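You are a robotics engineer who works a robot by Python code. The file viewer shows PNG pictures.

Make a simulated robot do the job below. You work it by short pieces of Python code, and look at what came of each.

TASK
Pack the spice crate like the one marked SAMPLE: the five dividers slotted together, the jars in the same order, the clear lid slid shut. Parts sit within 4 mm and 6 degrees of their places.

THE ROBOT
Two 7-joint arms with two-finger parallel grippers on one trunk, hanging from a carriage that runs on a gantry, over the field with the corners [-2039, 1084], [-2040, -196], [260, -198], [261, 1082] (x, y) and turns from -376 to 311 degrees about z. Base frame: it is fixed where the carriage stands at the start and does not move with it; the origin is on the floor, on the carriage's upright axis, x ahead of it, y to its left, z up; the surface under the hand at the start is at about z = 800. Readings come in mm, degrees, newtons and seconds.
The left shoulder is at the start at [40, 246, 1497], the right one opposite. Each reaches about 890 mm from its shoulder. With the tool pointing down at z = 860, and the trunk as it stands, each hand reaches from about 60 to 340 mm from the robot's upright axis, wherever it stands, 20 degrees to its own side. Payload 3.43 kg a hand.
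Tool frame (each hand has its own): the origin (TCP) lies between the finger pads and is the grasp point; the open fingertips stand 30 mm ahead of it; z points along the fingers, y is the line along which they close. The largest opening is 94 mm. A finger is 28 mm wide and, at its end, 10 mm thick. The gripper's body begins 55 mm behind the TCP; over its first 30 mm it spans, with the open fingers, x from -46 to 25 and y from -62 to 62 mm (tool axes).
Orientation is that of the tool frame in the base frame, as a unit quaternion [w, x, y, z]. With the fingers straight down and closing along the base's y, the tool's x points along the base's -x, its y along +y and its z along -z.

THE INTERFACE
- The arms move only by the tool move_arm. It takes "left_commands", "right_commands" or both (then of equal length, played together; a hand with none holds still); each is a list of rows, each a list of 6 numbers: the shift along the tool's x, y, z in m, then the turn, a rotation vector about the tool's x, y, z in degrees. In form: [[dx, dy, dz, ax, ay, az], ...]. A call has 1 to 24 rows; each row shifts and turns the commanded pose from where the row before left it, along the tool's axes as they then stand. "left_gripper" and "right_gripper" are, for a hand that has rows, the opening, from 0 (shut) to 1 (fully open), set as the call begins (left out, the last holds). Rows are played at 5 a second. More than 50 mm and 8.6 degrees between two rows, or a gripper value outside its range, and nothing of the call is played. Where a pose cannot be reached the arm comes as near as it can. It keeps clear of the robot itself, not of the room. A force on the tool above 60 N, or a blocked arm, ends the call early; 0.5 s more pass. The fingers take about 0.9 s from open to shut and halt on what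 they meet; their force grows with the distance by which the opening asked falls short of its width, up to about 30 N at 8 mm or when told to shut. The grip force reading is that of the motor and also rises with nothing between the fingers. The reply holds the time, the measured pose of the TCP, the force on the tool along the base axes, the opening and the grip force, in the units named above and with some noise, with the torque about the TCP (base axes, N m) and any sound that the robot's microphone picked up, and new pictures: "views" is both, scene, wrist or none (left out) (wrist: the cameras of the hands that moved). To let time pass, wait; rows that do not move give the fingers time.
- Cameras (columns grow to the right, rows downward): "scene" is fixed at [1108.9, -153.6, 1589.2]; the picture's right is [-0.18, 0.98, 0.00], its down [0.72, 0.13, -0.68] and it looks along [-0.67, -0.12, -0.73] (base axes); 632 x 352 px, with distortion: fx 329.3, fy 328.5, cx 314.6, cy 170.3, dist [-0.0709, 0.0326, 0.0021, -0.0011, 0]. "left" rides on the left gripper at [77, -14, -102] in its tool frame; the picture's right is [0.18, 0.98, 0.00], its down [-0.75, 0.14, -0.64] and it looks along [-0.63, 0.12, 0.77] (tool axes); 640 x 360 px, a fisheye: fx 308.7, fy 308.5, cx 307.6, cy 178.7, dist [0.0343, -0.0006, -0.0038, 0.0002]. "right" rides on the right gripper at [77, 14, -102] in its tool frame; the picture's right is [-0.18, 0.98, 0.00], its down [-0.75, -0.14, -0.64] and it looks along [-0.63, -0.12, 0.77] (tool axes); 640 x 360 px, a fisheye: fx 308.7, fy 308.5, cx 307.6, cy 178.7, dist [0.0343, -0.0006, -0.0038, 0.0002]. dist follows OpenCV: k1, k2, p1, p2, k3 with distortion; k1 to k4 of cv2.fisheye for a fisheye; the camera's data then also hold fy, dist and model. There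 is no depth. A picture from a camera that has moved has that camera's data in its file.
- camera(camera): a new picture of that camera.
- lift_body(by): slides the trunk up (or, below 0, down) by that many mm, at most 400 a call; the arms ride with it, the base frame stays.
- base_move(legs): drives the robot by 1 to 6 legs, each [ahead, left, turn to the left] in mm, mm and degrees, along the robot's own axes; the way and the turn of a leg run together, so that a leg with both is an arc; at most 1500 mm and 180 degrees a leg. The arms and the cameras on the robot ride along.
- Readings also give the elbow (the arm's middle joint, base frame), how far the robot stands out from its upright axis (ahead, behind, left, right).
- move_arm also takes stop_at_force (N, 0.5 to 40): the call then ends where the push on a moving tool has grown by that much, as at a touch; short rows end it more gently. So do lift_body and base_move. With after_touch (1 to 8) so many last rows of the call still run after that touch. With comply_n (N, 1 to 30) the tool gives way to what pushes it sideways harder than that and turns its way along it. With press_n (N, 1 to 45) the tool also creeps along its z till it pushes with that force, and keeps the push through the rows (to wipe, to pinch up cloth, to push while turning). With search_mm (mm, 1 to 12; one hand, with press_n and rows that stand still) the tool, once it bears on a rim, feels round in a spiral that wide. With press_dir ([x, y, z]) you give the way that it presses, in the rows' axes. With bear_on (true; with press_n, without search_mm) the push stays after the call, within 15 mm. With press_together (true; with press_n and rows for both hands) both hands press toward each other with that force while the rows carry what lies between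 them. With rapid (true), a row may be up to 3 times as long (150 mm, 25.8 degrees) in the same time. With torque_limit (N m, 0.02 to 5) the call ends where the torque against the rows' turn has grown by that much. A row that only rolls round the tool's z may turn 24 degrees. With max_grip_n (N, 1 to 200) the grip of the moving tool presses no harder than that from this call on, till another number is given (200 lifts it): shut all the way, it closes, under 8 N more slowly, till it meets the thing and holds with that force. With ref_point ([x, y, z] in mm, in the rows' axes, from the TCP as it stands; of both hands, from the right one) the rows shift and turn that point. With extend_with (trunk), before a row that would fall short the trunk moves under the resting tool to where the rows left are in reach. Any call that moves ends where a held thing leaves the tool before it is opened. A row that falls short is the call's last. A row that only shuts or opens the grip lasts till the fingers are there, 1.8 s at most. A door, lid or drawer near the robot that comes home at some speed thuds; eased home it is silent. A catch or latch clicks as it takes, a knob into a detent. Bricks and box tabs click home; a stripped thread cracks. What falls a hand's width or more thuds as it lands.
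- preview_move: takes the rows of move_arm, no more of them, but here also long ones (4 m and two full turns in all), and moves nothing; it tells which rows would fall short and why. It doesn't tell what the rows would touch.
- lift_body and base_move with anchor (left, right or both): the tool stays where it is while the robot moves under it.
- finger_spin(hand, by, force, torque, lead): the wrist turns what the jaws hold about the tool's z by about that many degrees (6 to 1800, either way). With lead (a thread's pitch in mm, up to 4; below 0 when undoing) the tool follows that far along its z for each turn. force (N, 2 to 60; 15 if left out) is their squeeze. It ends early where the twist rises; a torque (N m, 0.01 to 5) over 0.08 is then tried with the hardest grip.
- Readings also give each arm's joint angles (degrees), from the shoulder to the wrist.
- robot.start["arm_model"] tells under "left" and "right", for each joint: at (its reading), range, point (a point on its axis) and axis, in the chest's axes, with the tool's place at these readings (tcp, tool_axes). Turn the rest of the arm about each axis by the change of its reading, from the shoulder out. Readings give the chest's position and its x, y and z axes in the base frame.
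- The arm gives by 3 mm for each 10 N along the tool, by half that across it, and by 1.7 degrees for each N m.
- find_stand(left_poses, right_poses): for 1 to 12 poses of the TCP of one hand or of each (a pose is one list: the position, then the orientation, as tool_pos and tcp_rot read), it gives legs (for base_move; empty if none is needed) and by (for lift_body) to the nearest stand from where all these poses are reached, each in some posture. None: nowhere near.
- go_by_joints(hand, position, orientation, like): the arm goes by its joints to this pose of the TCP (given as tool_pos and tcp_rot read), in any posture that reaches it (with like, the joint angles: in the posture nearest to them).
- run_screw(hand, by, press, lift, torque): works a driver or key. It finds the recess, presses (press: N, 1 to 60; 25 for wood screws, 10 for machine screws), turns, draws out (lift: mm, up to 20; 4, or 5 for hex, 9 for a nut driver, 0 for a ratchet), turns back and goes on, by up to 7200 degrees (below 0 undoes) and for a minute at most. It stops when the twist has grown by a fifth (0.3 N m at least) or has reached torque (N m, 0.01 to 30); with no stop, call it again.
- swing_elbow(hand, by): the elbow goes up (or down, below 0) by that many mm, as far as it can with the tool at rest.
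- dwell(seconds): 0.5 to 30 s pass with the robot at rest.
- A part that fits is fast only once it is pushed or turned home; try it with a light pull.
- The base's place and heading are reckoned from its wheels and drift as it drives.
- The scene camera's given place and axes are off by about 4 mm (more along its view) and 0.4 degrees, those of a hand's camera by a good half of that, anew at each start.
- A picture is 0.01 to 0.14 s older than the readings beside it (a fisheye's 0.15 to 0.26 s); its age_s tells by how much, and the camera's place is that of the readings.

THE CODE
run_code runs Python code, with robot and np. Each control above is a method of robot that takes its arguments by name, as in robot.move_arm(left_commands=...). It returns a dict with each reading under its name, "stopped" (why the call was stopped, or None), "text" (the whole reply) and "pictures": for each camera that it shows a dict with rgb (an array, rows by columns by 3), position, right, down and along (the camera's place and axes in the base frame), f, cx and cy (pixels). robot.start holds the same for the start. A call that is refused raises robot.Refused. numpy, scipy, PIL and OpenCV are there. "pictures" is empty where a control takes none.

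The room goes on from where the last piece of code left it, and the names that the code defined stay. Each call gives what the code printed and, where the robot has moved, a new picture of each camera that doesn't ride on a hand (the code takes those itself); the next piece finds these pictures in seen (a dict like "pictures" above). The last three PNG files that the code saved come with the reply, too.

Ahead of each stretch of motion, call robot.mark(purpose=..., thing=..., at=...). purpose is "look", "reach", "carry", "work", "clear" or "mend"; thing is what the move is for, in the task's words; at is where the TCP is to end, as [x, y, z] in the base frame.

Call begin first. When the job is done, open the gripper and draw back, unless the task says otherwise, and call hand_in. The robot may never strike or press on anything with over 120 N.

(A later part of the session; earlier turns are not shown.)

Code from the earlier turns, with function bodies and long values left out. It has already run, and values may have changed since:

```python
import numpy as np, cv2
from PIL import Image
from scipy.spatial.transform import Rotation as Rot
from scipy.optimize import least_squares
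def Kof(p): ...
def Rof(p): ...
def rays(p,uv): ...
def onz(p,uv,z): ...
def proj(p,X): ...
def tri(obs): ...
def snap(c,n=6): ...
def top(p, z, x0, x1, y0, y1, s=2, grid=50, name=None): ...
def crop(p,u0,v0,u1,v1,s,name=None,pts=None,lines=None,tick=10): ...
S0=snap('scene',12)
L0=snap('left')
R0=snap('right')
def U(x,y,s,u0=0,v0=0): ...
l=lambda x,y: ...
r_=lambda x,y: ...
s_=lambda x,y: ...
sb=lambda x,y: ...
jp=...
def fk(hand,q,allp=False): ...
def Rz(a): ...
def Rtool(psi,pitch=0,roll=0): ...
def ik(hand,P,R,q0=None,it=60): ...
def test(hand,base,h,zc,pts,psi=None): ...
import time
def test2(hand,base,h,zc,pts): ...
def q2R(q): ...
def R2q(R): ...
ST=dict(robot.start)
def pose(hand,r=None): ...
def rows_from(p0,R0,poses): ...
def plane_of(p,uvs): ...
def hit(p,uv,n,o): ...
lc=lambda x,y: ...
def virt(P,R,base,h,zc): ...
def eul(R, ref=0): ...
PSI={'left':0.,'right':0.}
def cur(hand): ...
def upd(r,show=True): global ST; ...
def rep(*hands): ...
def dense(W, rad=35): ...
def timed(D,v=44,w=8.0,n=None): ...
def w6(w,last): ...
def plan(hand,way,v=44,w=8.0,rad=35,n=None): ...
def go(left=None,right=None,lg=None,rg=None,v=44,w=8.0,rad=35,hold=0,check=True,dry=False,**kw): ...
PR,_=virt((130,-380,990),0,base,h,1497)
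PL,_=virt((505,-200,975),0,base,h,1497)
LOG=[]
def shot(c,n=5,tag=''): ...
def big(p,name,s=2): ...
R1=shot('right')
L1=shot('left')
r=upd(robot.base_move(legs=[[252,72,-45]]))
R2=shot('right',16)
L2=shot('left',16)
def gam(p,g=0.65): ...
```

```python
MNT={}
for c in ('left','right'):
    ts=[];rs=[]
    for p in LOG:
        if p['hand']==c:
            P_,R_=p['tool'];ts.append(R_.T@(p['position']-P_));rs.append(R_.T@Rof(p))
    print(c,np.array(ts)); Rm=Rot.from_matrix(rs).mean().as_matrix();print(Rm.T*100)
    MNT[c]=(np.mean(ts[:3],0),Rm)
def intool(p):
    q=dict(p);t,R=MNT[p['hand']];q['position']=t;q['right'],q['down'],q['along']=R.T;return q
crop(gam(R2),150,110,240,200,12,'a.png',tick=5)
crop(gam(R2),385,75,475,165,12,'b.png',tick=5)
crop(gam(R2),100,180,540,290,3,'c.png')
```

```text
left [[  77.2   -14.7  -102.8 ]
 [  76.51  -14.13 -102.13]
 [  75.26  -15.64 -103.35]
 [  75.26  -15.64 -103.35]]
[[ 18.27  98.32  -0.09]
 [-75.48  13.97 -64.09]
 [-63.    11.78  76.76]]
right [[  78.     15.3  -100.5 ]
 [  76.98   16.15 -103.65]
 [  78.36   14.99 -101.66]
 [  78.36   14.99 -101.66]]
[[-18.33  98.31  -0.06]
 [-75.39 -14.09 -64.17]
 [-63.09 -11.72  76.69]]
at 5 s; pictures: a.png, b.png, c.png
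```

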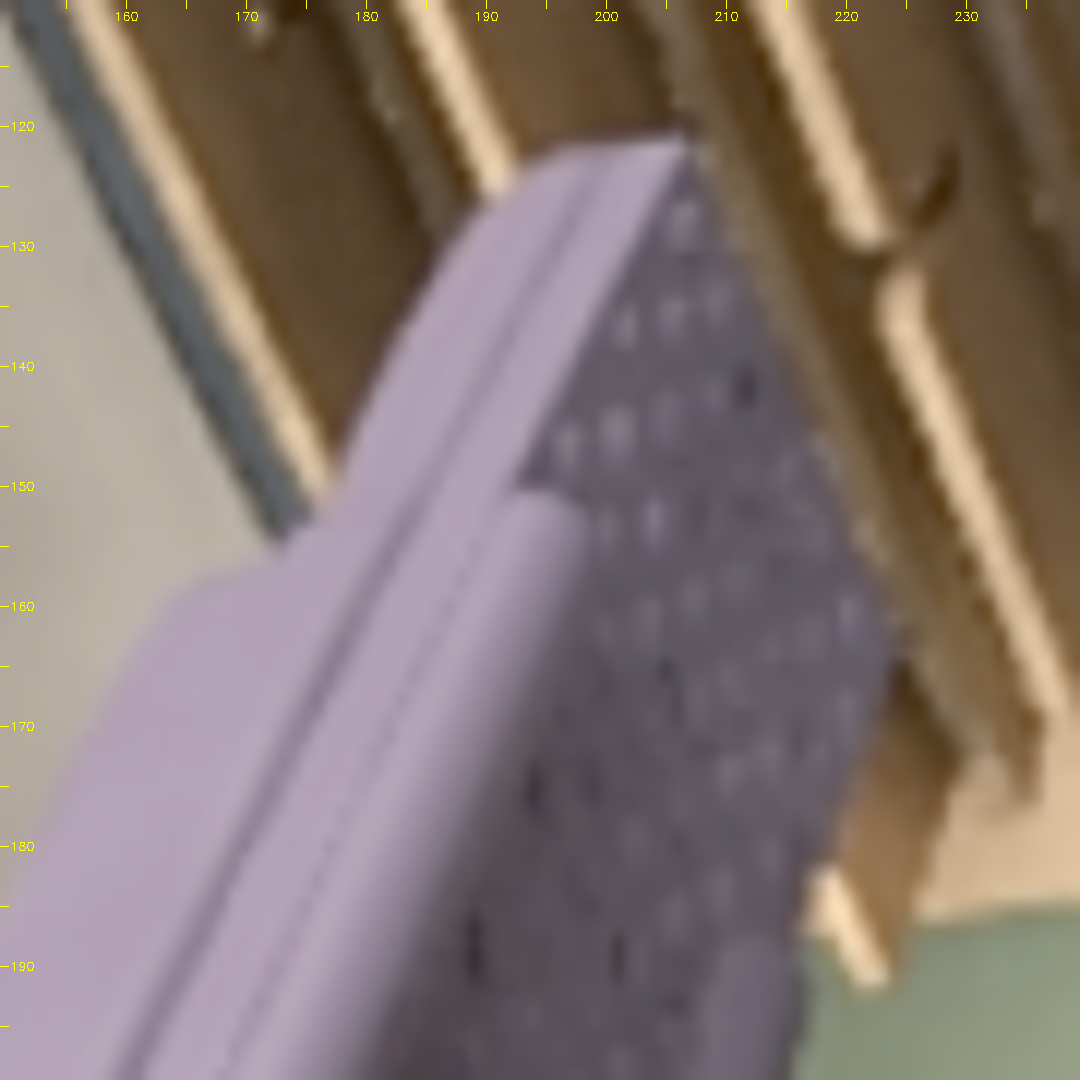

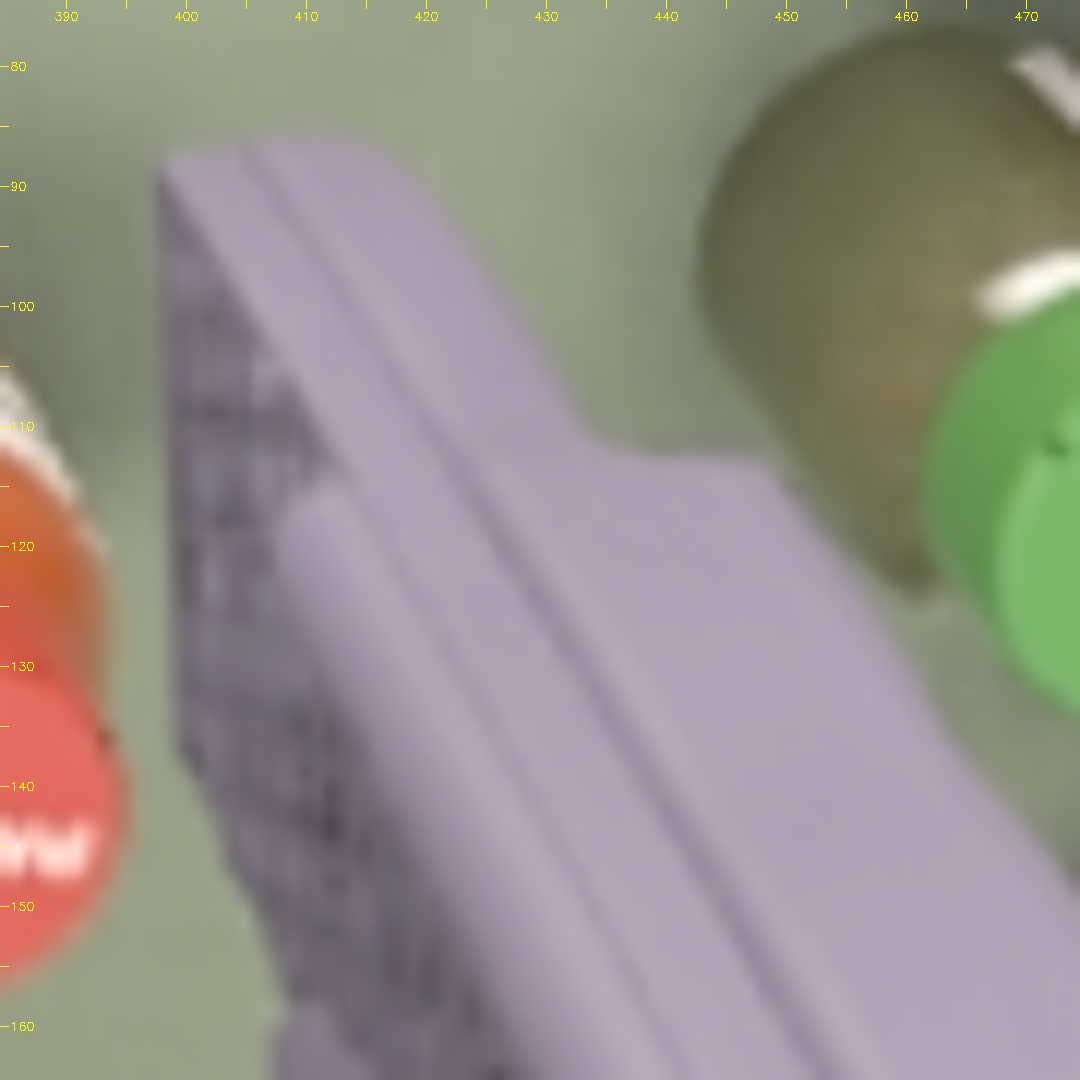

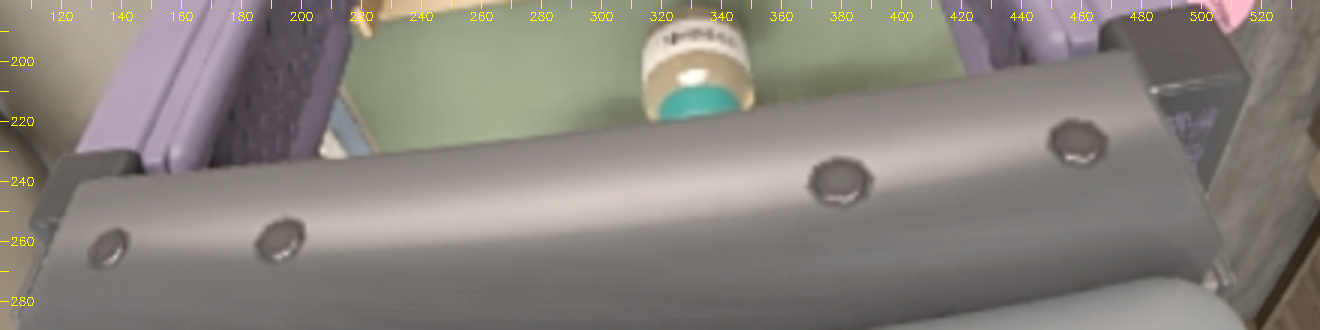

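```python
def mountR(sg):
    return np.stack([[-sg*0.1835,0.9830,0],[-0.7543,-sg*0.1408,-0.6412],[-0.6303,-sg*0.1177,0.7674]],1)
for c,sg in (('right',1),('left',-1)):
    Rm=mountR(sg);u,s,vt=np.linalg.svd(Rm);Rm=u@vt
    print(Rot.from_matrix(Rm.T@MNT[c][1]).as_rotvec(degrees=True))
    MNT[c]=(np.array([77.2,sg*14.4,-102.2]),Rm)
def toolof(p):
    t,Rm=MNT[p['hand']];R=Rof(p)@Rm.T;return p['position']-R@t,R
for p in LOG:
    P_,R_=toolof(p);print(p['hand'],P_,eul(R_),'| read',p['tool'][0],eul(p['tool'][1]))
T=intool(R2)
tips=[U(690,135,12,150,110),U(895,640,12,150,110),U(160,162,12,385,75),U(180,750,12,385,75)]
print(onz(T,tips,30))
scr=[U(109,248,3,100,180),U(280,240,3,100,180),U(840,181,3,100,180),U(1077,142,3,100,180)]
print([hit(T,s,np.array([1.,0,0]),np.array([23.,0,0])) for s in scr])
```

```text
[-0.04  0.03  0.01]
[0.02 0.01 0.07]
left [ 386.55  -64.41 1089.85] [ 0.02 -0.03 -0.03] | read [ 386.5  -64.2 1089.2] [0. 0. 0.]
right [ 393.92 -529.25 1061.71] [-0.04 -0.07  0.06] | read [ 394.6 -530.  1063.3] [0. 0. 0.]
right [ 157.47 -334.34  989.37] [45.01 -0.13 -0.05] | read [ 158.7 -336.   987.9] [44.92 -0.11  0.04]
left [297.56  56.97 976.26] [-45.01 -25.04   0.09] | read [297.   57.4 976. ] [-44.94 -25.02   0.03]
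right [ 124.61 -378.46  989.  ] [-0.23 -0.15 -0.03] | read [ 125.7 -379.1  989.5] [-0.23 -0.11 -0.  ]
left [ 502.56 -200.19  976.83] [-90.06 -24.92   0.02] | read [ 503.7 -199.   975.1] [-90.04 -25.     0.16]
right [ 124.61 -378.46  989.  ] [-0.23 -0.15 -0.03] | read [ 125.7 -379.1  989.5] [-0.23 -0.11 -0.  ]
left [ 502.56 -200.19  976.83] [-90.06 -24.92   0.02] | read [ 503.7 -199.   975.1] [-90.04 -25.     0.16]
[[ 15.03 -48.44  30.  ]
 [-11.91 -48.69  30.  ]
 [ 15.2   45.76  30.  ]
 [-12.52  45.95  30.  ]]
[array([ 23.  , -42.21, -60.76]), array([ 23.  , -24.12, -60.76]), array([ 23.  ,  20.27, -60.58]), array([ 23.  ,  38.53, -60.53])]
at 5 s; pictures: none, as the robot has not moved
```

```python
q=robot.camera(camera='right')['pictures']['right'];print(q['position'],R2['position'])
crop(gam(L2),140,30,410,210,5,'a.png')
crop(gam(L2),410,0,640,160,6,'b.png')
im=np.vstack([crop(gam(L2),170,70,250,170,6,tick=0),crop(gam(L2),380,105,460,205,6,tick=0)])
im2=np.vstack([crop(gam(L2),140,200,260,260,4,tick=0),crop(gam(L2),400,230,520,290,4,tick=0),np.zeros((720,480,3),np.uint8)])
Image.fromarray(np.hstack([im,im2])).save('c.png')
```

```text
[  47.2 -363.8 1091. ] [  47.2 -363.8 1091. ]
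at 5 s; pictures: a.png, b.png, c.png
```

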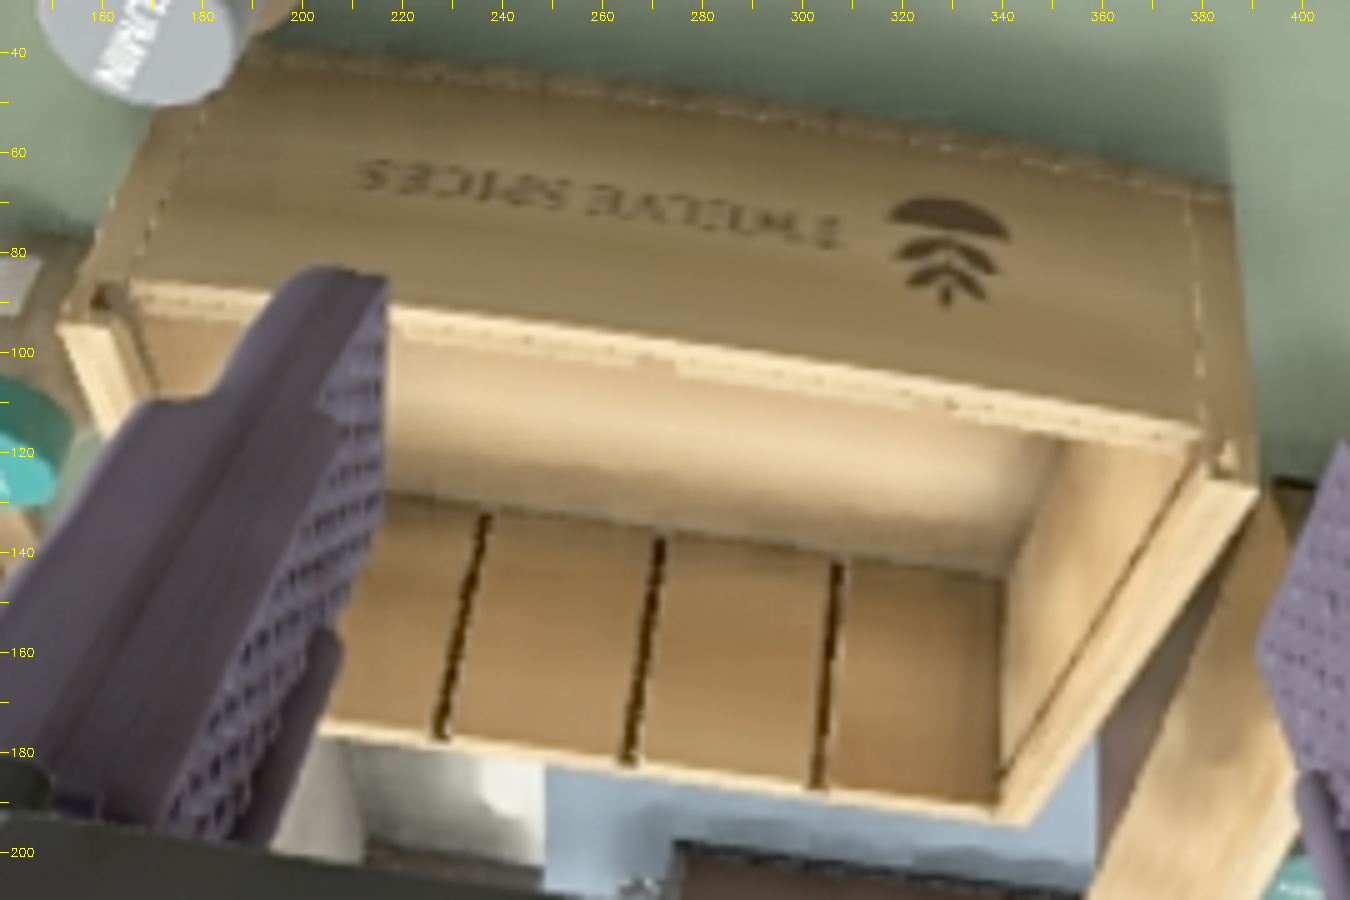

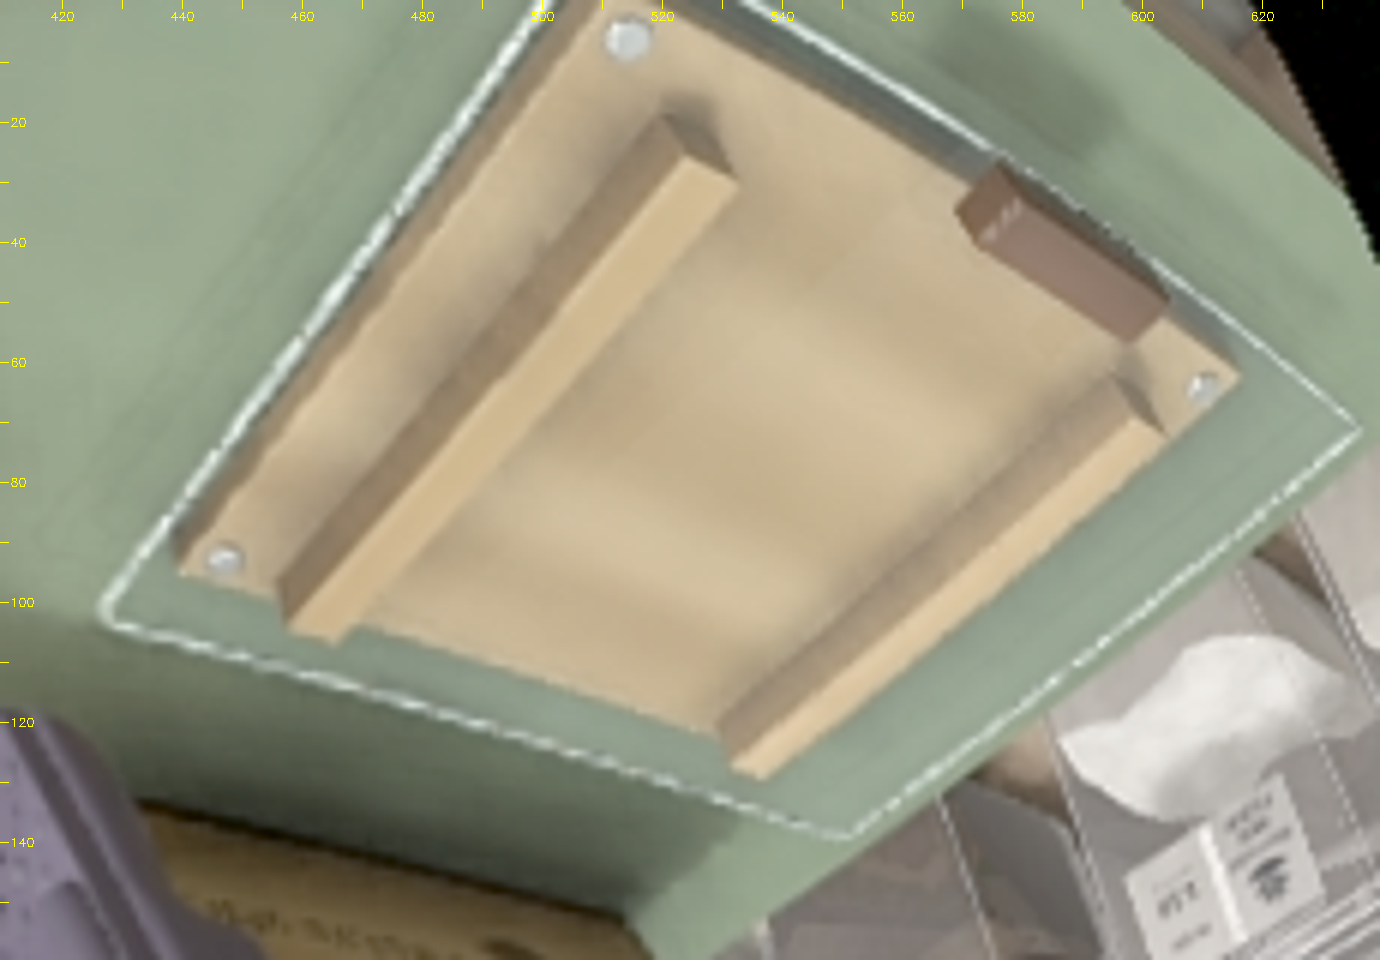

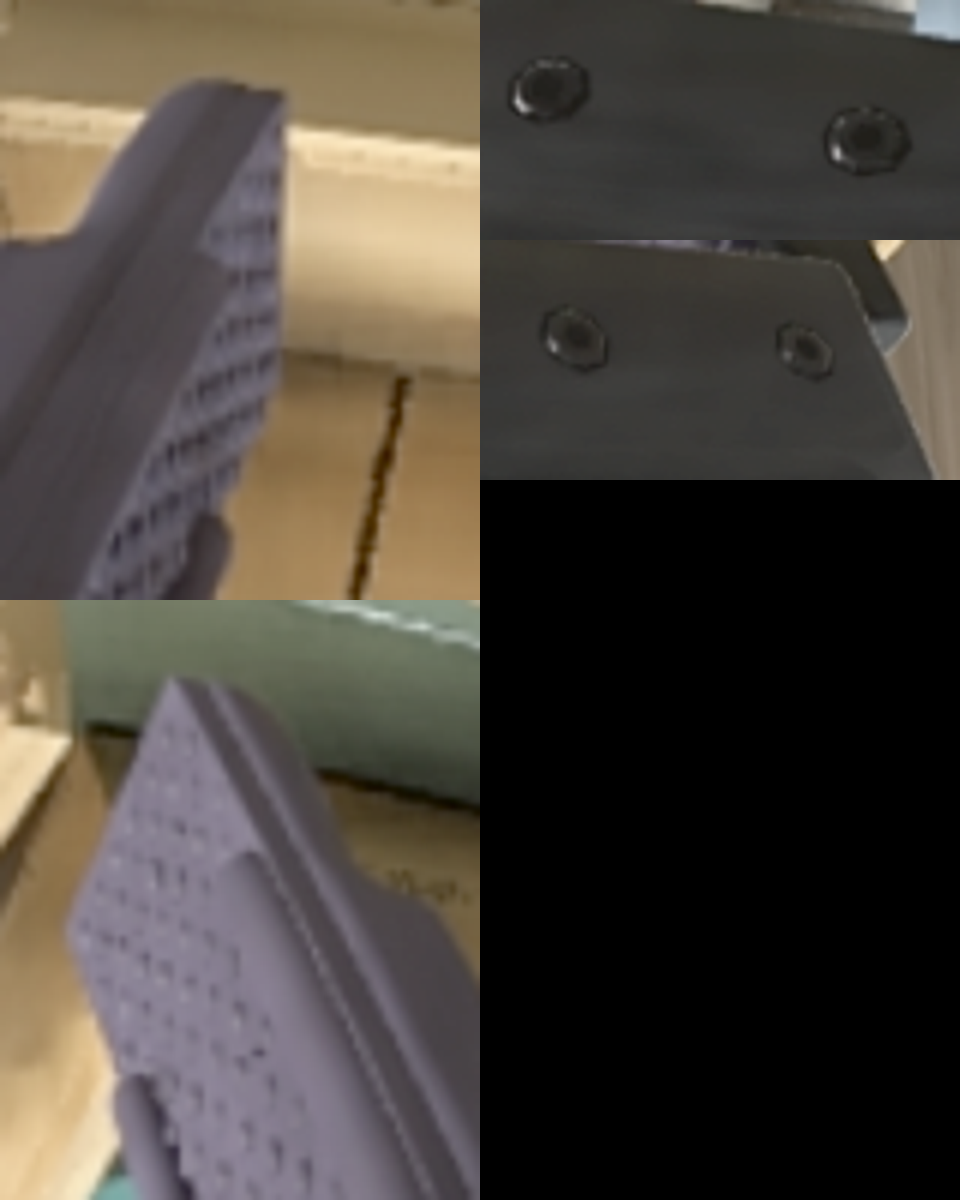

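```python
from scipy.sparse import lil_matrix
OB=[]   # (picture, name, uv, sigma)
def ob(p,s,u0,v0,d,sg=0.5):
    for k,v in d.items():
        OB[:]=[o for o in OB if not (o[0] is p and o[1]==k)]
        OB.append((p,k,U(*v,s,u0,v0),sg))
S0['hand']='scene';S0['t']=0
ob(R2,6,110,0,{'rs++':(1172,1022),'rs--':(135,28),'s1a':(943,420),'s1b':(1027,735),'s2a':(752,465),'s2b':(848,768),'s3a':(577,510),'s3b':(684,795)})
ob(R2,6,110,0,{'s1-':(850,62),'s1+':(1103,985),'s2-':(649,125),'s2+':(943,1005),'s3-':(460,180),'s3+':(785,1033),'l1-':(235,110),'l1+':(675,1150),'l2-':(78,178)},1.0)
ob(R1,6,70,0,{'rs++':(724,595),'rs+-':(150,298),'s1b':(866,187),'s2b':(688,93)})
ob(R1,6,70,0,{'s1+':(722,487),'s2+':(556,403),'s3+':(394,322),'l1+':(208,365),'l2+':(68,293)},1.0)
ob(L2,8,0,70,{'rs++':(985,237),'s1a':(303,380),'s1b':(500,404),'s2a':(376,460),'s2b':(565,484),'s3a':(443,538),'s3b':(630,566)})
ob(L2,8,0,70,{'s1-':(133,364),'s1+':(728,429),'s2-':(201,440),'s2+':(790,518),'s3-':(273,513),'s3+':(848,599),'l1-':(273,569),'l1+':(992,684),'l2-':(336,629)},1.0)
ob(L2,5,140,30,{'gb1':(487,513),'gb2':(660,537),'gb3':(838,562),'g1':(441,738),'g2':(628,762),'g3':(818,787),'ib+-':(1001,575),'c-+':(58,322),'c++':(1259,490),'c+-':(1022,826),'b++':(1233,190)},0.6)
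ob(L0,4,0,0,{'gb1':(188,149),'gb2':(213,270),'gb3':(240,383),'ib+-':(268,478),'g1':(69,210),'g2':(101,343),'g3':(136,463),'c+-':(160,587),'c++':(495,634),'c--':(24,50),'b++':(578,515),'grey':(598,60),'white':(863,65),'f3':(458,474)},0.7)
ob(R0,4,340,0,{'g1':(194,268),'g2':(208,440),'g3':(218,595),'c+-':(195,747),'c++':(660,668),'c--':(133,62),'grey':(846,64),'white':(1022,68),'yellow':(893,488),'f3':(646,505),'c-+':(748,8)},0.8)
OB[:]=[o for o in OB if not (o[0] is R0 and o[1]=='c-+')]
ob(S0,8,240,85,{'c+-':(38,872),'c++':(505,925),'c--':(203,455),'c-+':(610,500),'b++':(503,1057),**{k:v for k,v in jp.items()}},0.5)
ob(L2,8,0,70,{'teal':(1106,420),'red':(388,146),'brown':(132,247)},0.6)
ob(R1,2,0,0,{'red':(559,234),'purple':(603,410),'green':(757,323),'orange':(1018,134),'brown':(605,33),'blue':(877,22)},0.7)
ob(R2,2,0,0,{'brown':(664,129),'red':(755,287),'black':(1021,109),'green':(966,238)},0.7)
ob(L2,2,0,0,{'purple':(154,73),'grey':(335,73)},0.7)
ob(L2,6,410,0,{'ls-+':(630,40),'ls--':(225,558),'ls++':(1203,386),'lid--':(103,617),'lid+-':(846,838),'lid++':(1360,430)},0.6)
ob(S0,7,170,180,{'ls-+':(1196,461),'ls--':(876,406),'ls++':(1131,862),'lid--':(860,338),'lid+-':(719,845),'lid++':(1180,936),'lid-+':(1260,400)},0.5)
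ob(L0,4,0,0,{'ls-+':(855,711),'lid-+':(893,693)},0.6)
ob(R0,4,340,0,{'ls-+':(773,670),'lid-+':(838,638),'lid++':(718,958)},0.6)
GT={'right':(tips,scr),'left':([U(284,90,6,170,70),U(282,378,6,170,70),U(172,80,6,380,105),U(67,338,6,380,105)],[U(68,90,4,140,200),U(387,141,4,140,200),U(94,99,4,400,230),U(325,110,4,400,230)])}
def prior(p):
    a=toolof(p);b=p['tool']
    if 'best' in p: return p['best']
    return (a[0]+b[0])/2,Rot.from_matrix([a[1],b[1]]).mean().as_matrix()
def rv(v): return Rot.from_rotvec(v,degrees=True).as_matrix()
def mk(p,c,R):
    q=dict(p);q['position']=c;q['right'],q['down'],q['along']=R.T;return q
HE={'left':np.zeros(6),'right':np.zeros(6)}
def camat(p,P_,R_,he=None):
    t,Rm=MNT[p['hand']];he=HE[p['hand']] if he is None else he
    return mk(p,P_+R_@(t+he[:3]),R_@rv(he[3:])@Rm)
def BA(show=True,extra=None):
    global PT,DR,CAM,GP
    pics=[]
    for o in OB:
        if not any(o[0] is p for p in pics): pics.append(o[0])
    names=[k for k in dict.fromkeys(o[1] for o in OB) if sum(o[1]==k for o in OB)>1]
    X0=np.array([tri([(o[0],o[2]) for o in OB if o[1]==k])[0] for k in names])
    per=[[(names.index(o[1]),o[2],o[3]) for o in OB if o[0] is p and o[1] in names] for p in pics]
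    per=[(np.array([a[0] for a in x],int),np.array([a[1] for a in x]).reshape(-1,2),np.array([a[2] for a in x])) for x in per]
    pri=[prior(p) if p['hand']!='scene' else None for p in pics]
    npc=len(pics)
    def cams(x):
        he={'left':x[:6],'right':x[6:12]};dr=x[12:15];out=[]
        for i,p in enumerate(pics):
            d=x[21+6*i:27+6*i]
            if p['hand']=='scene': q=mk(p,p['position']+d[:3],rv(d[3:])@Rof(p))
            else: q=camat(p,pri[i][0]+d[:3],rv(d[3:])@pri[i][1],he[p['hand']])
            if p['t']<4: q=mk(p,Rz(dr[2])@(q['position']-[250,-30,0])+[250+dr[0],-30+dr[1],0],Rz(dr[2])@Rof(q))
            out.append(q)
        return out
    def res(x):
        X=x[21+6*npc:].reshape(-1,3);r=[]
        for q,(ix,uv,sg) in zip(cams(x),per):
            if len(ix): r.append(((proj(q,X[ix])-uv)/sg[:,None]).ravel())
        nr=sum(len(a) for a in r)
        r[:]=[np.sign(a)*np.sqrt(2*2.25*(np.sqrt(1+a*a/2.25)-1)) for a in r]
        a,zt,y1,y2,xs,zs=x[15:21]
        for c,he,p in (('left',x[:6],L2),('right',x[6:12],R2)):
            q=camat(p,np.zeros(3),np.eye(3),he)
            r.append(((proj(q,[[a,-47,zt],[-a,-47,zt],[a,47,zt],[-a,47,zt]])-GT[c][0])/0.6).ravel())
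            r.append(((proj(q,[[xs,-y2,zs],[xs,-y1,zs],[xs,y1,zs],[xs,y2,zs]])-GT[c][1])/0.5).ravel())
            r.append(he/[1.5,1.5,1.5,.22,.22,.22])
        r.append([(a-14)/0.6,(zt-30)/0.7,(xs-24)/3])
        r.append(x[12:15]/[4,4,0.4])
        for i,p in enumerate(pics):
            d=x[21+6*i:27+6*i]; r.append(d/([4,4,4,.4,.4,.4] if p['hand']=='scene' else [p.get('sp',.55)]*3+[.06]*3))
        if extra: r.append(extra(dict(zip(names,X))))
        return np.concatenate(r)
    x0=np.r_[np.zeros(15),14,30,22,40,23,-60.5,np.zeros(6*npc),X0.ravel()]
    s=least_squares(res,x0,method='lm');x=s.x
    HE['left']=x[:6];HE['right']=x[6:12];DR=x[12:15];GP=x[15:21]
    PT=dict(zip(names,x[21+6*npc:].reshape(-1,3)))
    for i,(p,q) in enumerate(zip(pics,cams(x))): p['cal']={k:v for k,v in q.items() if k!='cal'};p['dpose']=x[21+6*i:27+6*i]
    sd=np.sqrt(np.diag(np.linalg.inv(s.jac.T@s.jac)))
    print('chi',np.sqrt(2*s.cost/(len(s.fun)-len(x))),'HE',HE,'sd',sd[:12],'drift',DR,'grip',GP)
    if show:
        for p in pics: print(p['hand'],p['t'],p['dpose'])
        for k in names:
            print(k,PT[k],[round(float(np.linalg.norm(proj(o[0]['cal'],PT[k])[0]-o[2])),1) for o in OB if o[1]==k])
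t0=time.time();BA();print(time.time()-t0)
```

```text
chi 0.9088695292449466 HE {'left': array([-2.64, -1.1 , -0.66, -0.02, -0.11,  0.08]), 'right': array([-1.87,  1.19, -0.22, -0.06,  0.16,  0.08])} sd [0.33 0.25 0.61 0.07 0.11 0.08 0.33 0.26 0.62 0.08 0.12 0.09] drift [ 1.99 -2.31 -0.05] grip [ 13.61  29.81  21.12  38.53  23.82 -62.68]
right 5.0 [ 0.31 -0.39 -0.07 -0.02 -0.02  0.01]
right 2.3 [ 0.35 -0.63  0.3  -0.02 -0.   -0.02]
left 5.0 [-0.35  0.43 -0.51  0.01 -0.02 -0.05]
left 0 [ 0.04  0.23  0.33  0.01 -0.01  0.02]
right 0 [-0.42  0.42 -0.05  0.01  0.04 -0.01]
scene 0 [ 3.37 -3.15 -0.3  -0.24 -0.31  0.13]
rs++ [ 270.36 -408.46  806.27] [0.2, 0.6, 0.5]
s1a [ 129.82 -413.08  844.82] [0.2, 0.4]
s1b [ 180.49 -413.01  845.71] [0.5, 0.7, 0.5]
s2a [ 130.21 -441.41  844.4 ] [0.0, 0.0]
s2b [ 180.47 -441.07  845.47] [0.8, 0.4, 0.4]
s3a [ 130.4  -468.91  844.87] [0.0, 0.1]
s3b [ 180.22 -469.05  845.45] [0.1, 0.1]
s1- [  78.46 -412.96  844.26] [0.5, 1.2]
s1+ [ 231.32 -412.53  844.48] [0.6, 0.4, 1.5]
s2- [  79.44 -440.77  844.68] [0.0, 0.1]
s2+ [ 231.43 -440.57  844.42] [1.5, 0.5, 1.4]
s3- [  79.22 -469.11  844.01] [0.1, 0.2]
s3+ [ 231.59 -468.97  844.81] [1.4, 0.6, 1.0]
l1- [  58.91 -497.49  844.08] [0.2, 0.5]
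l1+ [ 252.72 -497.15  845.32] [1.0, 0.9, 0.5]
l2- [  59.24 -525.55  843.99] [0.4, 0.9]
gb1 [ 430.48 -454.71  806.98] [0.5, 0.7]
gb2 [ 479.5  -449.88  809.66] [0.4, 0.6]
gb3 [ 528.93 -447.62  810.36] [0.3, 0.4]
g1 [ 430.44 -456.09  874.94] [0.4, 0.8, 0.2]
g2 [ 479.96 -454.92  874.85] [0.3, 0.7, 0.4]
g3 [ 529.91 -453.69  875.16] [0.3, 0.6, 0.4]
ib+- [ 575.51 -448.07  806.17] [0.5, 0.9]
c-+ [ 369.31 -299.88  875.35] [0.1, 0.3]
c++ [ 585.24 -296.53  876.01] [0.2, 0.2, 0.5, 0.3]
c+- [ 587.69 -462.16  874.76] [0.5, 0.2, 0.5, 0.9]
b++ [ 586.24 -298.6   796.9 ] [0.5, 0.8, 0.5]
c-- [ 375.25 -465.79  874.53] [2.1, 2.5, 0.5]
grey [ 388.7  -248.3   855.53] [0.7, 0.6, 0.2, 0.5]
white [ 386.23 -169.47  853.77] [0.2, 0.3, 0.1]
f3 [ 527.88 -307.61  862.91] [0.4, 0.5]
yellow [ 538.63 -190.24  853.21] [0.2, 0.1]
blue [  64.73 -281.16  855.86] [0.0, 0.0]
orange [  52.36 -194.36  853.9 ] [0.3, 0.2]
black [ 139.09 -201.79  855.23] [0.0, 0.0]
brown [ 131.96 -359.79  854.94] [0.2, 0.2, 0.5, 0.4]
red [ 214.38 -328.95  854.96] [0.3, 0.2, 0.2, 0.3]
green [ 202.75 -223.66  853.95] [0.2, 0.8, 0.9]
teal [ 319.22 -385.63  853.15] [0.0, 0.0]
purple [ 294.55 -253.45  852.68] [0.0, 0.3, 0.3]
ls-+ [ 663.09 -178.69  804.76] [0.8, 0.2, 1.4, 0.6]
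ls-- [ 661.96 -303.78  805.62] [0.1, 0.2]
ls++ [ 819.81 -178.58  805.16] [0.2, 0.3]
lid-- [ 639.79 -314.97  817.46] [0.0, 0.0]
lid+- [ 844.65 -315.08  818.35] [0.2, 0.2]
lid++ [ 846.01 -159.66  819.32] [0.6, 0.2, 1.4]
lid-+ [ 637.74 -158.93  816.67] [0.6, 0.8, 0.4]
2.91760516166687
at 5 s; pictures: none, as the robot has not moved
```

```python
Tt=camat(R2,np.zeros(3),np.eye(3))
print('ridge start',hit(Tt,U(510,490,12,150,110),np.array([0,1.,0]),np.array([0,-47.,0])),'ridge crest',hit(Tt,U(585,520,12,150,110),np.array([1.,0,0]),np.array([12.,0,0])))
print('step',[hit(Tt,U(*q,12,385,75),np.array([1.,0,0]),np.array([13.6,0,0])) for q in [(370,140),(590,440),(770,462),(945,730)]])
def calpose(p):
    a=prior(p);return a[0]+p['dpose'][:3],rv(p['dpose'][3:])@a[1]
EST={'right':[*calpose(R2),0.35**2],'left':[*calpose(L2),0.35**2]}
def cur(hand):
    p,R=EST[hand][:2]; return p.copy(),eul(R,PSI[hand])
def plan(hand,way,v=44,w=8.0,rad=35,n=None):
    p,e=cur(hand);W=[np.r_[p,e]]
    for x in way: W.append(w6(x,W[-1]))
    T=timed(dense(W,rad),v,w,n)
    return rows_from(*EST[hand][:2],[(t[:3],Rtool(*t[3:])) for t in T]),T
HIST=[]
def after(r,rows,soft=False):
    global ST
    ST={**ST,**r}
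    for hnd in ('left','right'):
        q=dict(robot.camera(camera=hnd)['pictures'][hnd]);q['hand']=hnd
        a=toolof(q);b=pose(hnd);m=(a[0]+b[0])/2;Rm=Rot.from_matrix([a[1],b[1]]).mean().as_matrix()
        p,R,V=EST[hnd];p=p.copy();dist=0;psi=PSI[hnd];moved=hnd+'_commands' in rows
        for row in rows.get(hnd+'_commands',[]):
            p=p+R@np.array(row[:3])*1000;R=R@rv(row[3:]);dist+=np.linalg.norm(row[:3])*1000+2*np.linalg.norm(row[3:]);psi=eul(R,psi)[0]
        V+=(0.25+0.003*dist)**2 if moved else 0.1**2
        if moved and (r['stopped'] or soft) or np.linalg.norm(m-p)>3.2: V=1e4
        k=V/(V+0.55**2);kr=1 if V>100 else (0.7 if moved else 0.3)
        if moved: HIST.append((hnd,r['time_s'],m-p,Rot.from_matrix(Rm@R.T).as_rotvec(degrees=True),dist))
        EST[hnd]=[p+k*(m-p),rv(kr*Rot.from_matrix(Rm@R.T).as_rotvec(degrees=True))@R,V*(1-k)]
        PSI[hnd]=eul(EST[hnd][1],psi)[0]
    if r['stopped']: print('STOPPED:',r['stopped'])
    return r
def mv(soft=False,**kw):
    r=robot.move_arm(**kw)
    return after(r,{k:v for k,v in kw.items() if k.endswith('_commands')},soft)
def go(left=None,right=None,lg=None,rg=None,v=44,w=8.0,rad=35,hold=0,pre=0,check=True,dry=False,soft=False,**kw):
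    ways={k:x for k,x in (('left',left),('right',right)) if x is not None}
    n=max(len(plan(k,x,v,w,rad)[0]) for k,x in ways.items())
    rows={k+'_commands':[[0.]*6]*pre+plan(k,x,v,w,rad,n)[0]+[[0.]*6]*hold for k,x in ways.items()}
    n+=hold+pre
    if check or dry:
        t=robot.preview_move(**{k:x[:24] for k,x in rows.items()})['text']
        if 'every row is in reach' not in t:
            print('PREVIEW:',t)
            if not dry: raise RuntimeError('not in reach')
        if dry: print(n,'rows',t[:30]);return
    g={}
    if lg is not None: g['left_gripper']=lg/94
    if rg is not None: g['right_gripper']=rg/94
    for i in range(0,n,24):
        r=mv(soft=soft,**{k:x[i:i+24] for k,x in rows.items()},**g,**kw)
        if r['stopped']: break
    return r
def grip(hand,gap,**kw):
    return mv(**{hand+'_commands':[[0.]*6],hand+'_gripper':gap/94},**kw)
def shot(c,n=10,tag=''):
    p=snap(c,n); p['hand']=c; p['t']=ST['time_s']; p['tag']=tag
    if c!='scene':
        p['tool']=pose(c); p['gap']=ST.get(c+'_finger_gap'); p['best']=(EST[c][0].copy(),EST[c][1].copy()); p['sp']=0.5
        p['cal']={k:v for k,v in camat(p,*p['best']).items()}
    LOG.append(p); return p
def rep(*hands):
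    for hnd in hands or ('left','right'):
        p,e=cur(hnd)
        print(hnd,'t',ST['time_s'],'p',p,'e',e,'F',ST[hnd+'_ft_force'],'T',ST[hnd+'_torque'],'gap',ST[hnd+'_finger_gap'],ST[hnd+'_grasp_force'],'q',ST[hnd+'_joint angles'],'innov',[x[2] for x in HIST if x[0]==hnd][-1:])
def prev(hand,way):
    P_=[(np.array(w[:3],float),Rtool(*w[3:])) for w in way]
    return robot.preview_move(**{hand+'_commands':rows_from(*EST[hand][:2],P_)})['text']
print(prev('right',[(155,-413,930,0),(530,-380,935,-89),(530,-380,859,-89),(480,-380,859,-89)]))
print(prev('right',[(155,-413,930,0),(530,-380,935,91),(530,-380,859,91),(430,-380,859,91)]))
robot.mark(purpose='reach',thing='first short divider',at=[155.3,-413,859.5])
go(right=[(155.3,-413,897,0.05)],rg=20,v=26)
rep('right')
R3=shot('right');big(gam(R3,.8),'r.png')
```

```text
ridge start [ 13.54 -47.     3.88] ridge crest [ 12.   -44.38   3.36]
step [array([13.6 , 55.54, 29.71]), array([13.6 , 55.61,  4.16]), array([13.6 , 61.07,  1.31]), array([ 13.6 ,  60.29, -15.27])]
every row is in reach
every row is in reach
right t 6.5 p [ 155.88 -412.88  896.49] e [-0.15 -0.07 -0.09] F [0.5, -0.4, 0.7] T [-0.01, 0.03, 0.0] gap 19.8 0.1 q [-5.4, 62.5, -48.0, 108.0, -43.9, -41.1, 56.2] innov [array([ 0.99,  0.2 , -0.87])]
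at 6 s; pictures: scene, r.png
```

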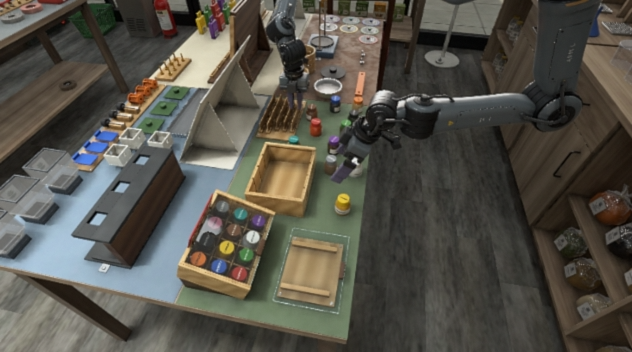

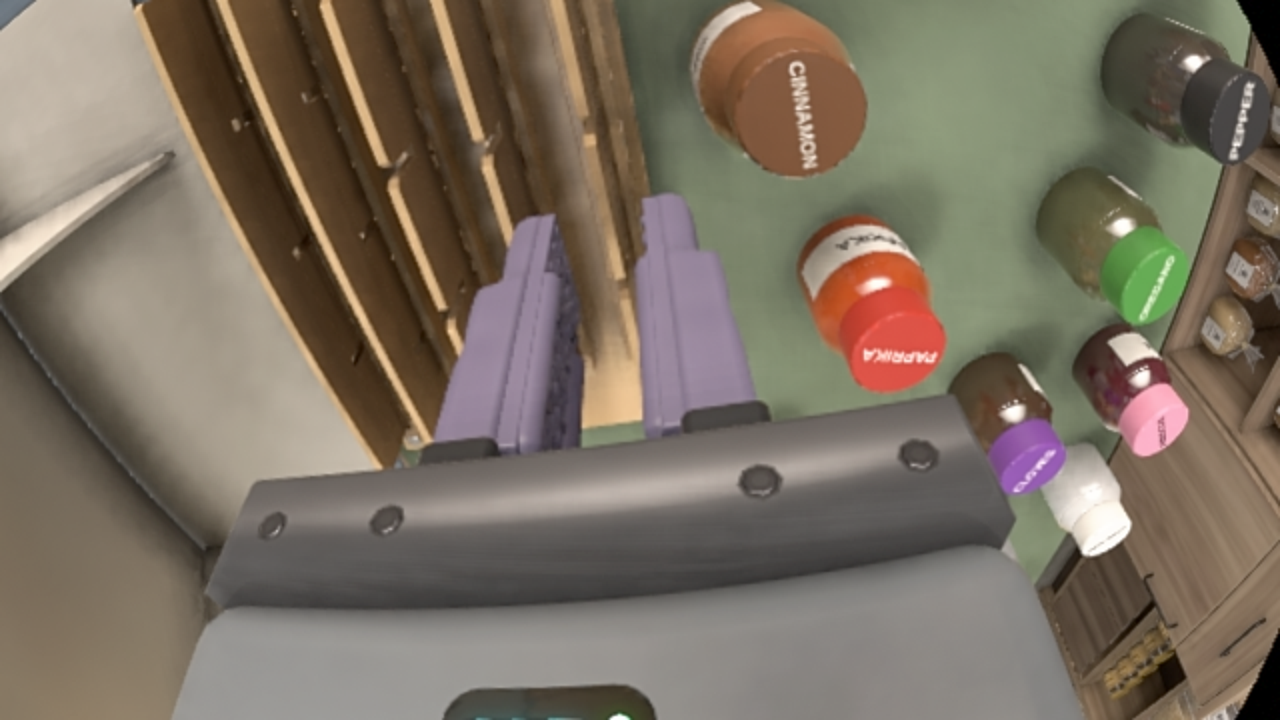

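```python
ks=['s1a','s1b','s2a','s3a','s3b']
crop(gam(R3),150,0,350,200,6,'a.png',pts=proj(R3['cal'],[PT[k] for k in ks]))
ks=['brown','red','green','black','purple','white']
crop(gam(R3),340,0,640,290,4,'b.png',pts=proj(R3['cal'],[PT[k] for k in ks]))
```

```text
at 6 s; pictures: a.png, b.png
```

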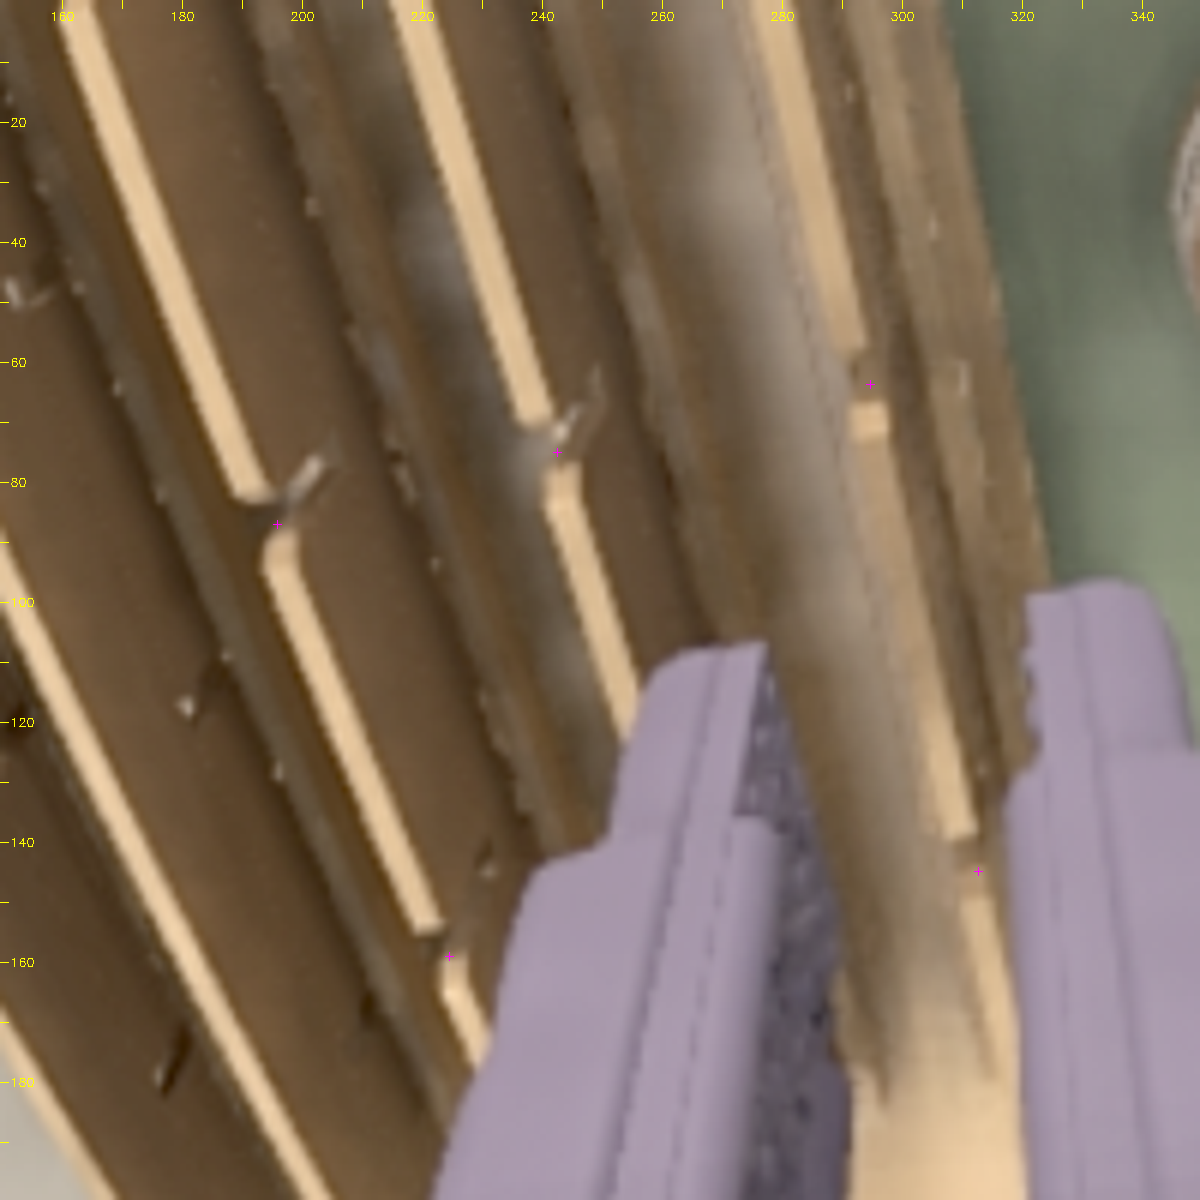

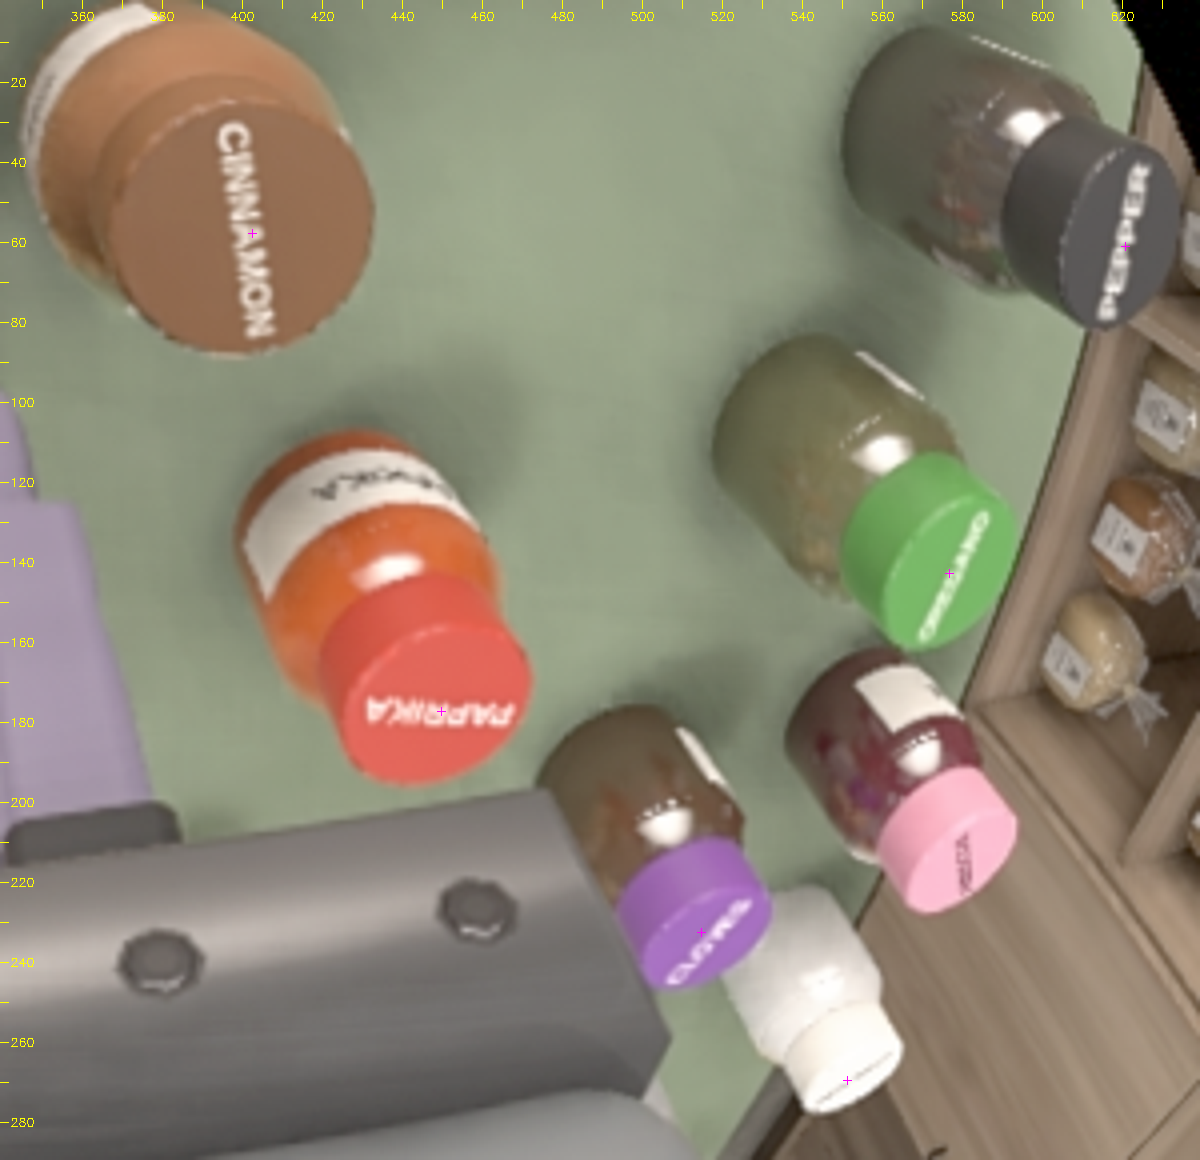

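```python
ob(R3,6,150,0,{'s1a':(860,396),'s2a':(548,465),'s3a':(266,536),'s3b':(441,960),'s1b':(969,875)},0.4)
ob(R2,6,110,0,{'s1a':(941,432),'s2a':(751,474),'s3a':(575,520),'s1b':(1025,737),'s2b':(847,768),'s3b':(683,799)},0.4)
ob(R3,4,340,0,{'brown':(245,230),'red':(435,710),'green':(953,578),'black':(1123,241),'purple':(709,941),'pink':(962,866)},0.5)
ob(R3,2,0,0,{'rs+-':(413,439)},0.6)
BA(False)
for k in ['s1a','s1b','s2a','s2b','s3a','s3b','s1-','s1+','l1-','l1+','rs++','brown','red','green','black','purple','pink','g1','g2','g3']: print(k,PT[k],[round(float(np.linalg.norm(proj(o[0]['cal'],PT[k])[0]-o[2])),1) for o in OB if o[1]==k])
print(R3['dpose'],calpose(R3)[0],eul(calpose(R3)[1]))
```

```text
chi 0.9109012307873597 HE {'left': array([-2.68, -1.25, -0.57, -0.04, -0.11,  0.03]), 'right': array([-1.94,  1.37, -0.13, -0.01,  0.18,  0.14])} sd [0.32 0.24 0.6  0.07 0.11 0.08 0.32 0.25 0.61 0.08 0.11 0.09] drift [ 1.52 -2.72 -0.  ] grip [ 13.61  29.86  21.23  38.73  23.53 -62.39]
s1a [ 130.72 -413.82  845.28] [0.0, 0.1, 0.2]
s1b [ 180.53 -413.67  845.89] [0.9, 0.5, 0.1, 0.2]
s2a [ 131.07 -442.04  844.85] [0.3, 0.1, 0.1]
s2b [ 180.38 -441.82  845.36] [0.5, 0.3, 0.5]
s3a [ 131.13 -469.75  845.31] [0.3, 0.1, 0.1]
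s3b [ 180.4  -469.68  845.47] [0.1, 0.0, 0.0]
s1- [  78.2  -413.25  844.27] [0.6, 1.6]
s1+ [ 231.29 -413.12  844.26] [0.8, 0.3, 1.6]
l1- [  58.6  -497.92  843.86] [0.1, 0.2]
l1+ [ 252.73 -497.94  845.09] [1.1, 0.9, 0.6]
rs++ [ 270.3  -409.07  806.07] [0.4, 0.7, 0.5]
brown [ 131.67 -360.42  854.72] [0.2, 0.1, 0.4, 0.9, 0.1]
red [ 214.2  -329.71  854.64] [0.2, 0.3, 0.6, 0.6, 0.3]
green [ 202.51 -224.48  855.1 ] [0.4, 1.2, 0.7, 0.3]
black [ 138.85 -201.98  854.27] [0.2, 0.5, 0.2]
purple [ 295.46 -252.75  854.04] [0.2, 1.8, 0.6, 0.7]
pink [ 291.61 -177.64  854.18] [0.4, 0.1]
g1 [ 430.57 -456.37  874.87] [0.5, 0.8, 0.1]
g2 [ 480.11 -455.19  874.75] [0.4, 0.8, 0.4]
g3 [ 530.09 -453.93  875.03] [0.3, 0.7, 0.3]
[ 0.23  0.26 -0.38 -0.01  0.02 -0.01] [ 156.11 -412.62  896.11] [-0.16 -0.05 -0.07]
at 6 s; pictures: none, as the robot has not moved
```

```python
EST['right']=[*calpose(R3),0.3**2]
go(right=[(155.6,-413.7,855.3,0.0)],v=20)
rep('right')
R4=shot('right')
r=grip('right',0)
rep('right')
R5=shot('right')
Image.fromarray(np.hstack([crop(gam(R4),220,0,380,230,4),crop(gam(R5),220,0,380,230,4)])).save('a.png')
```

```text
right t 7.7 p [ 155.03 -413.62  855.41] e [ 0.23 -0.07 -0.07] F [-0.6, 0.0, -0.3] T [-0.01, 0.03, 0.01] gap 19.8 0.0 q [-5.2, 58.2, -50.0, 100.2, -38.2, -39.8, 48.7] innov [array([-1.33,  0.2 ,  0.25])]
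right t 8.7 p [ 154.97 -413.28  855.55] e [ 0.24  0.22 -0.09] F [-0.6, 0.9, -0.2] T [0.05, -0.03, -0.06] gap 2.1 29.9 q [-5.0, 57.9, -50.0, 100.1, -39.0, -40.4, 49.2] innov [array([-0.15,  0.86,  0.35])]
at 9 s; pictures: scene, a.png
```

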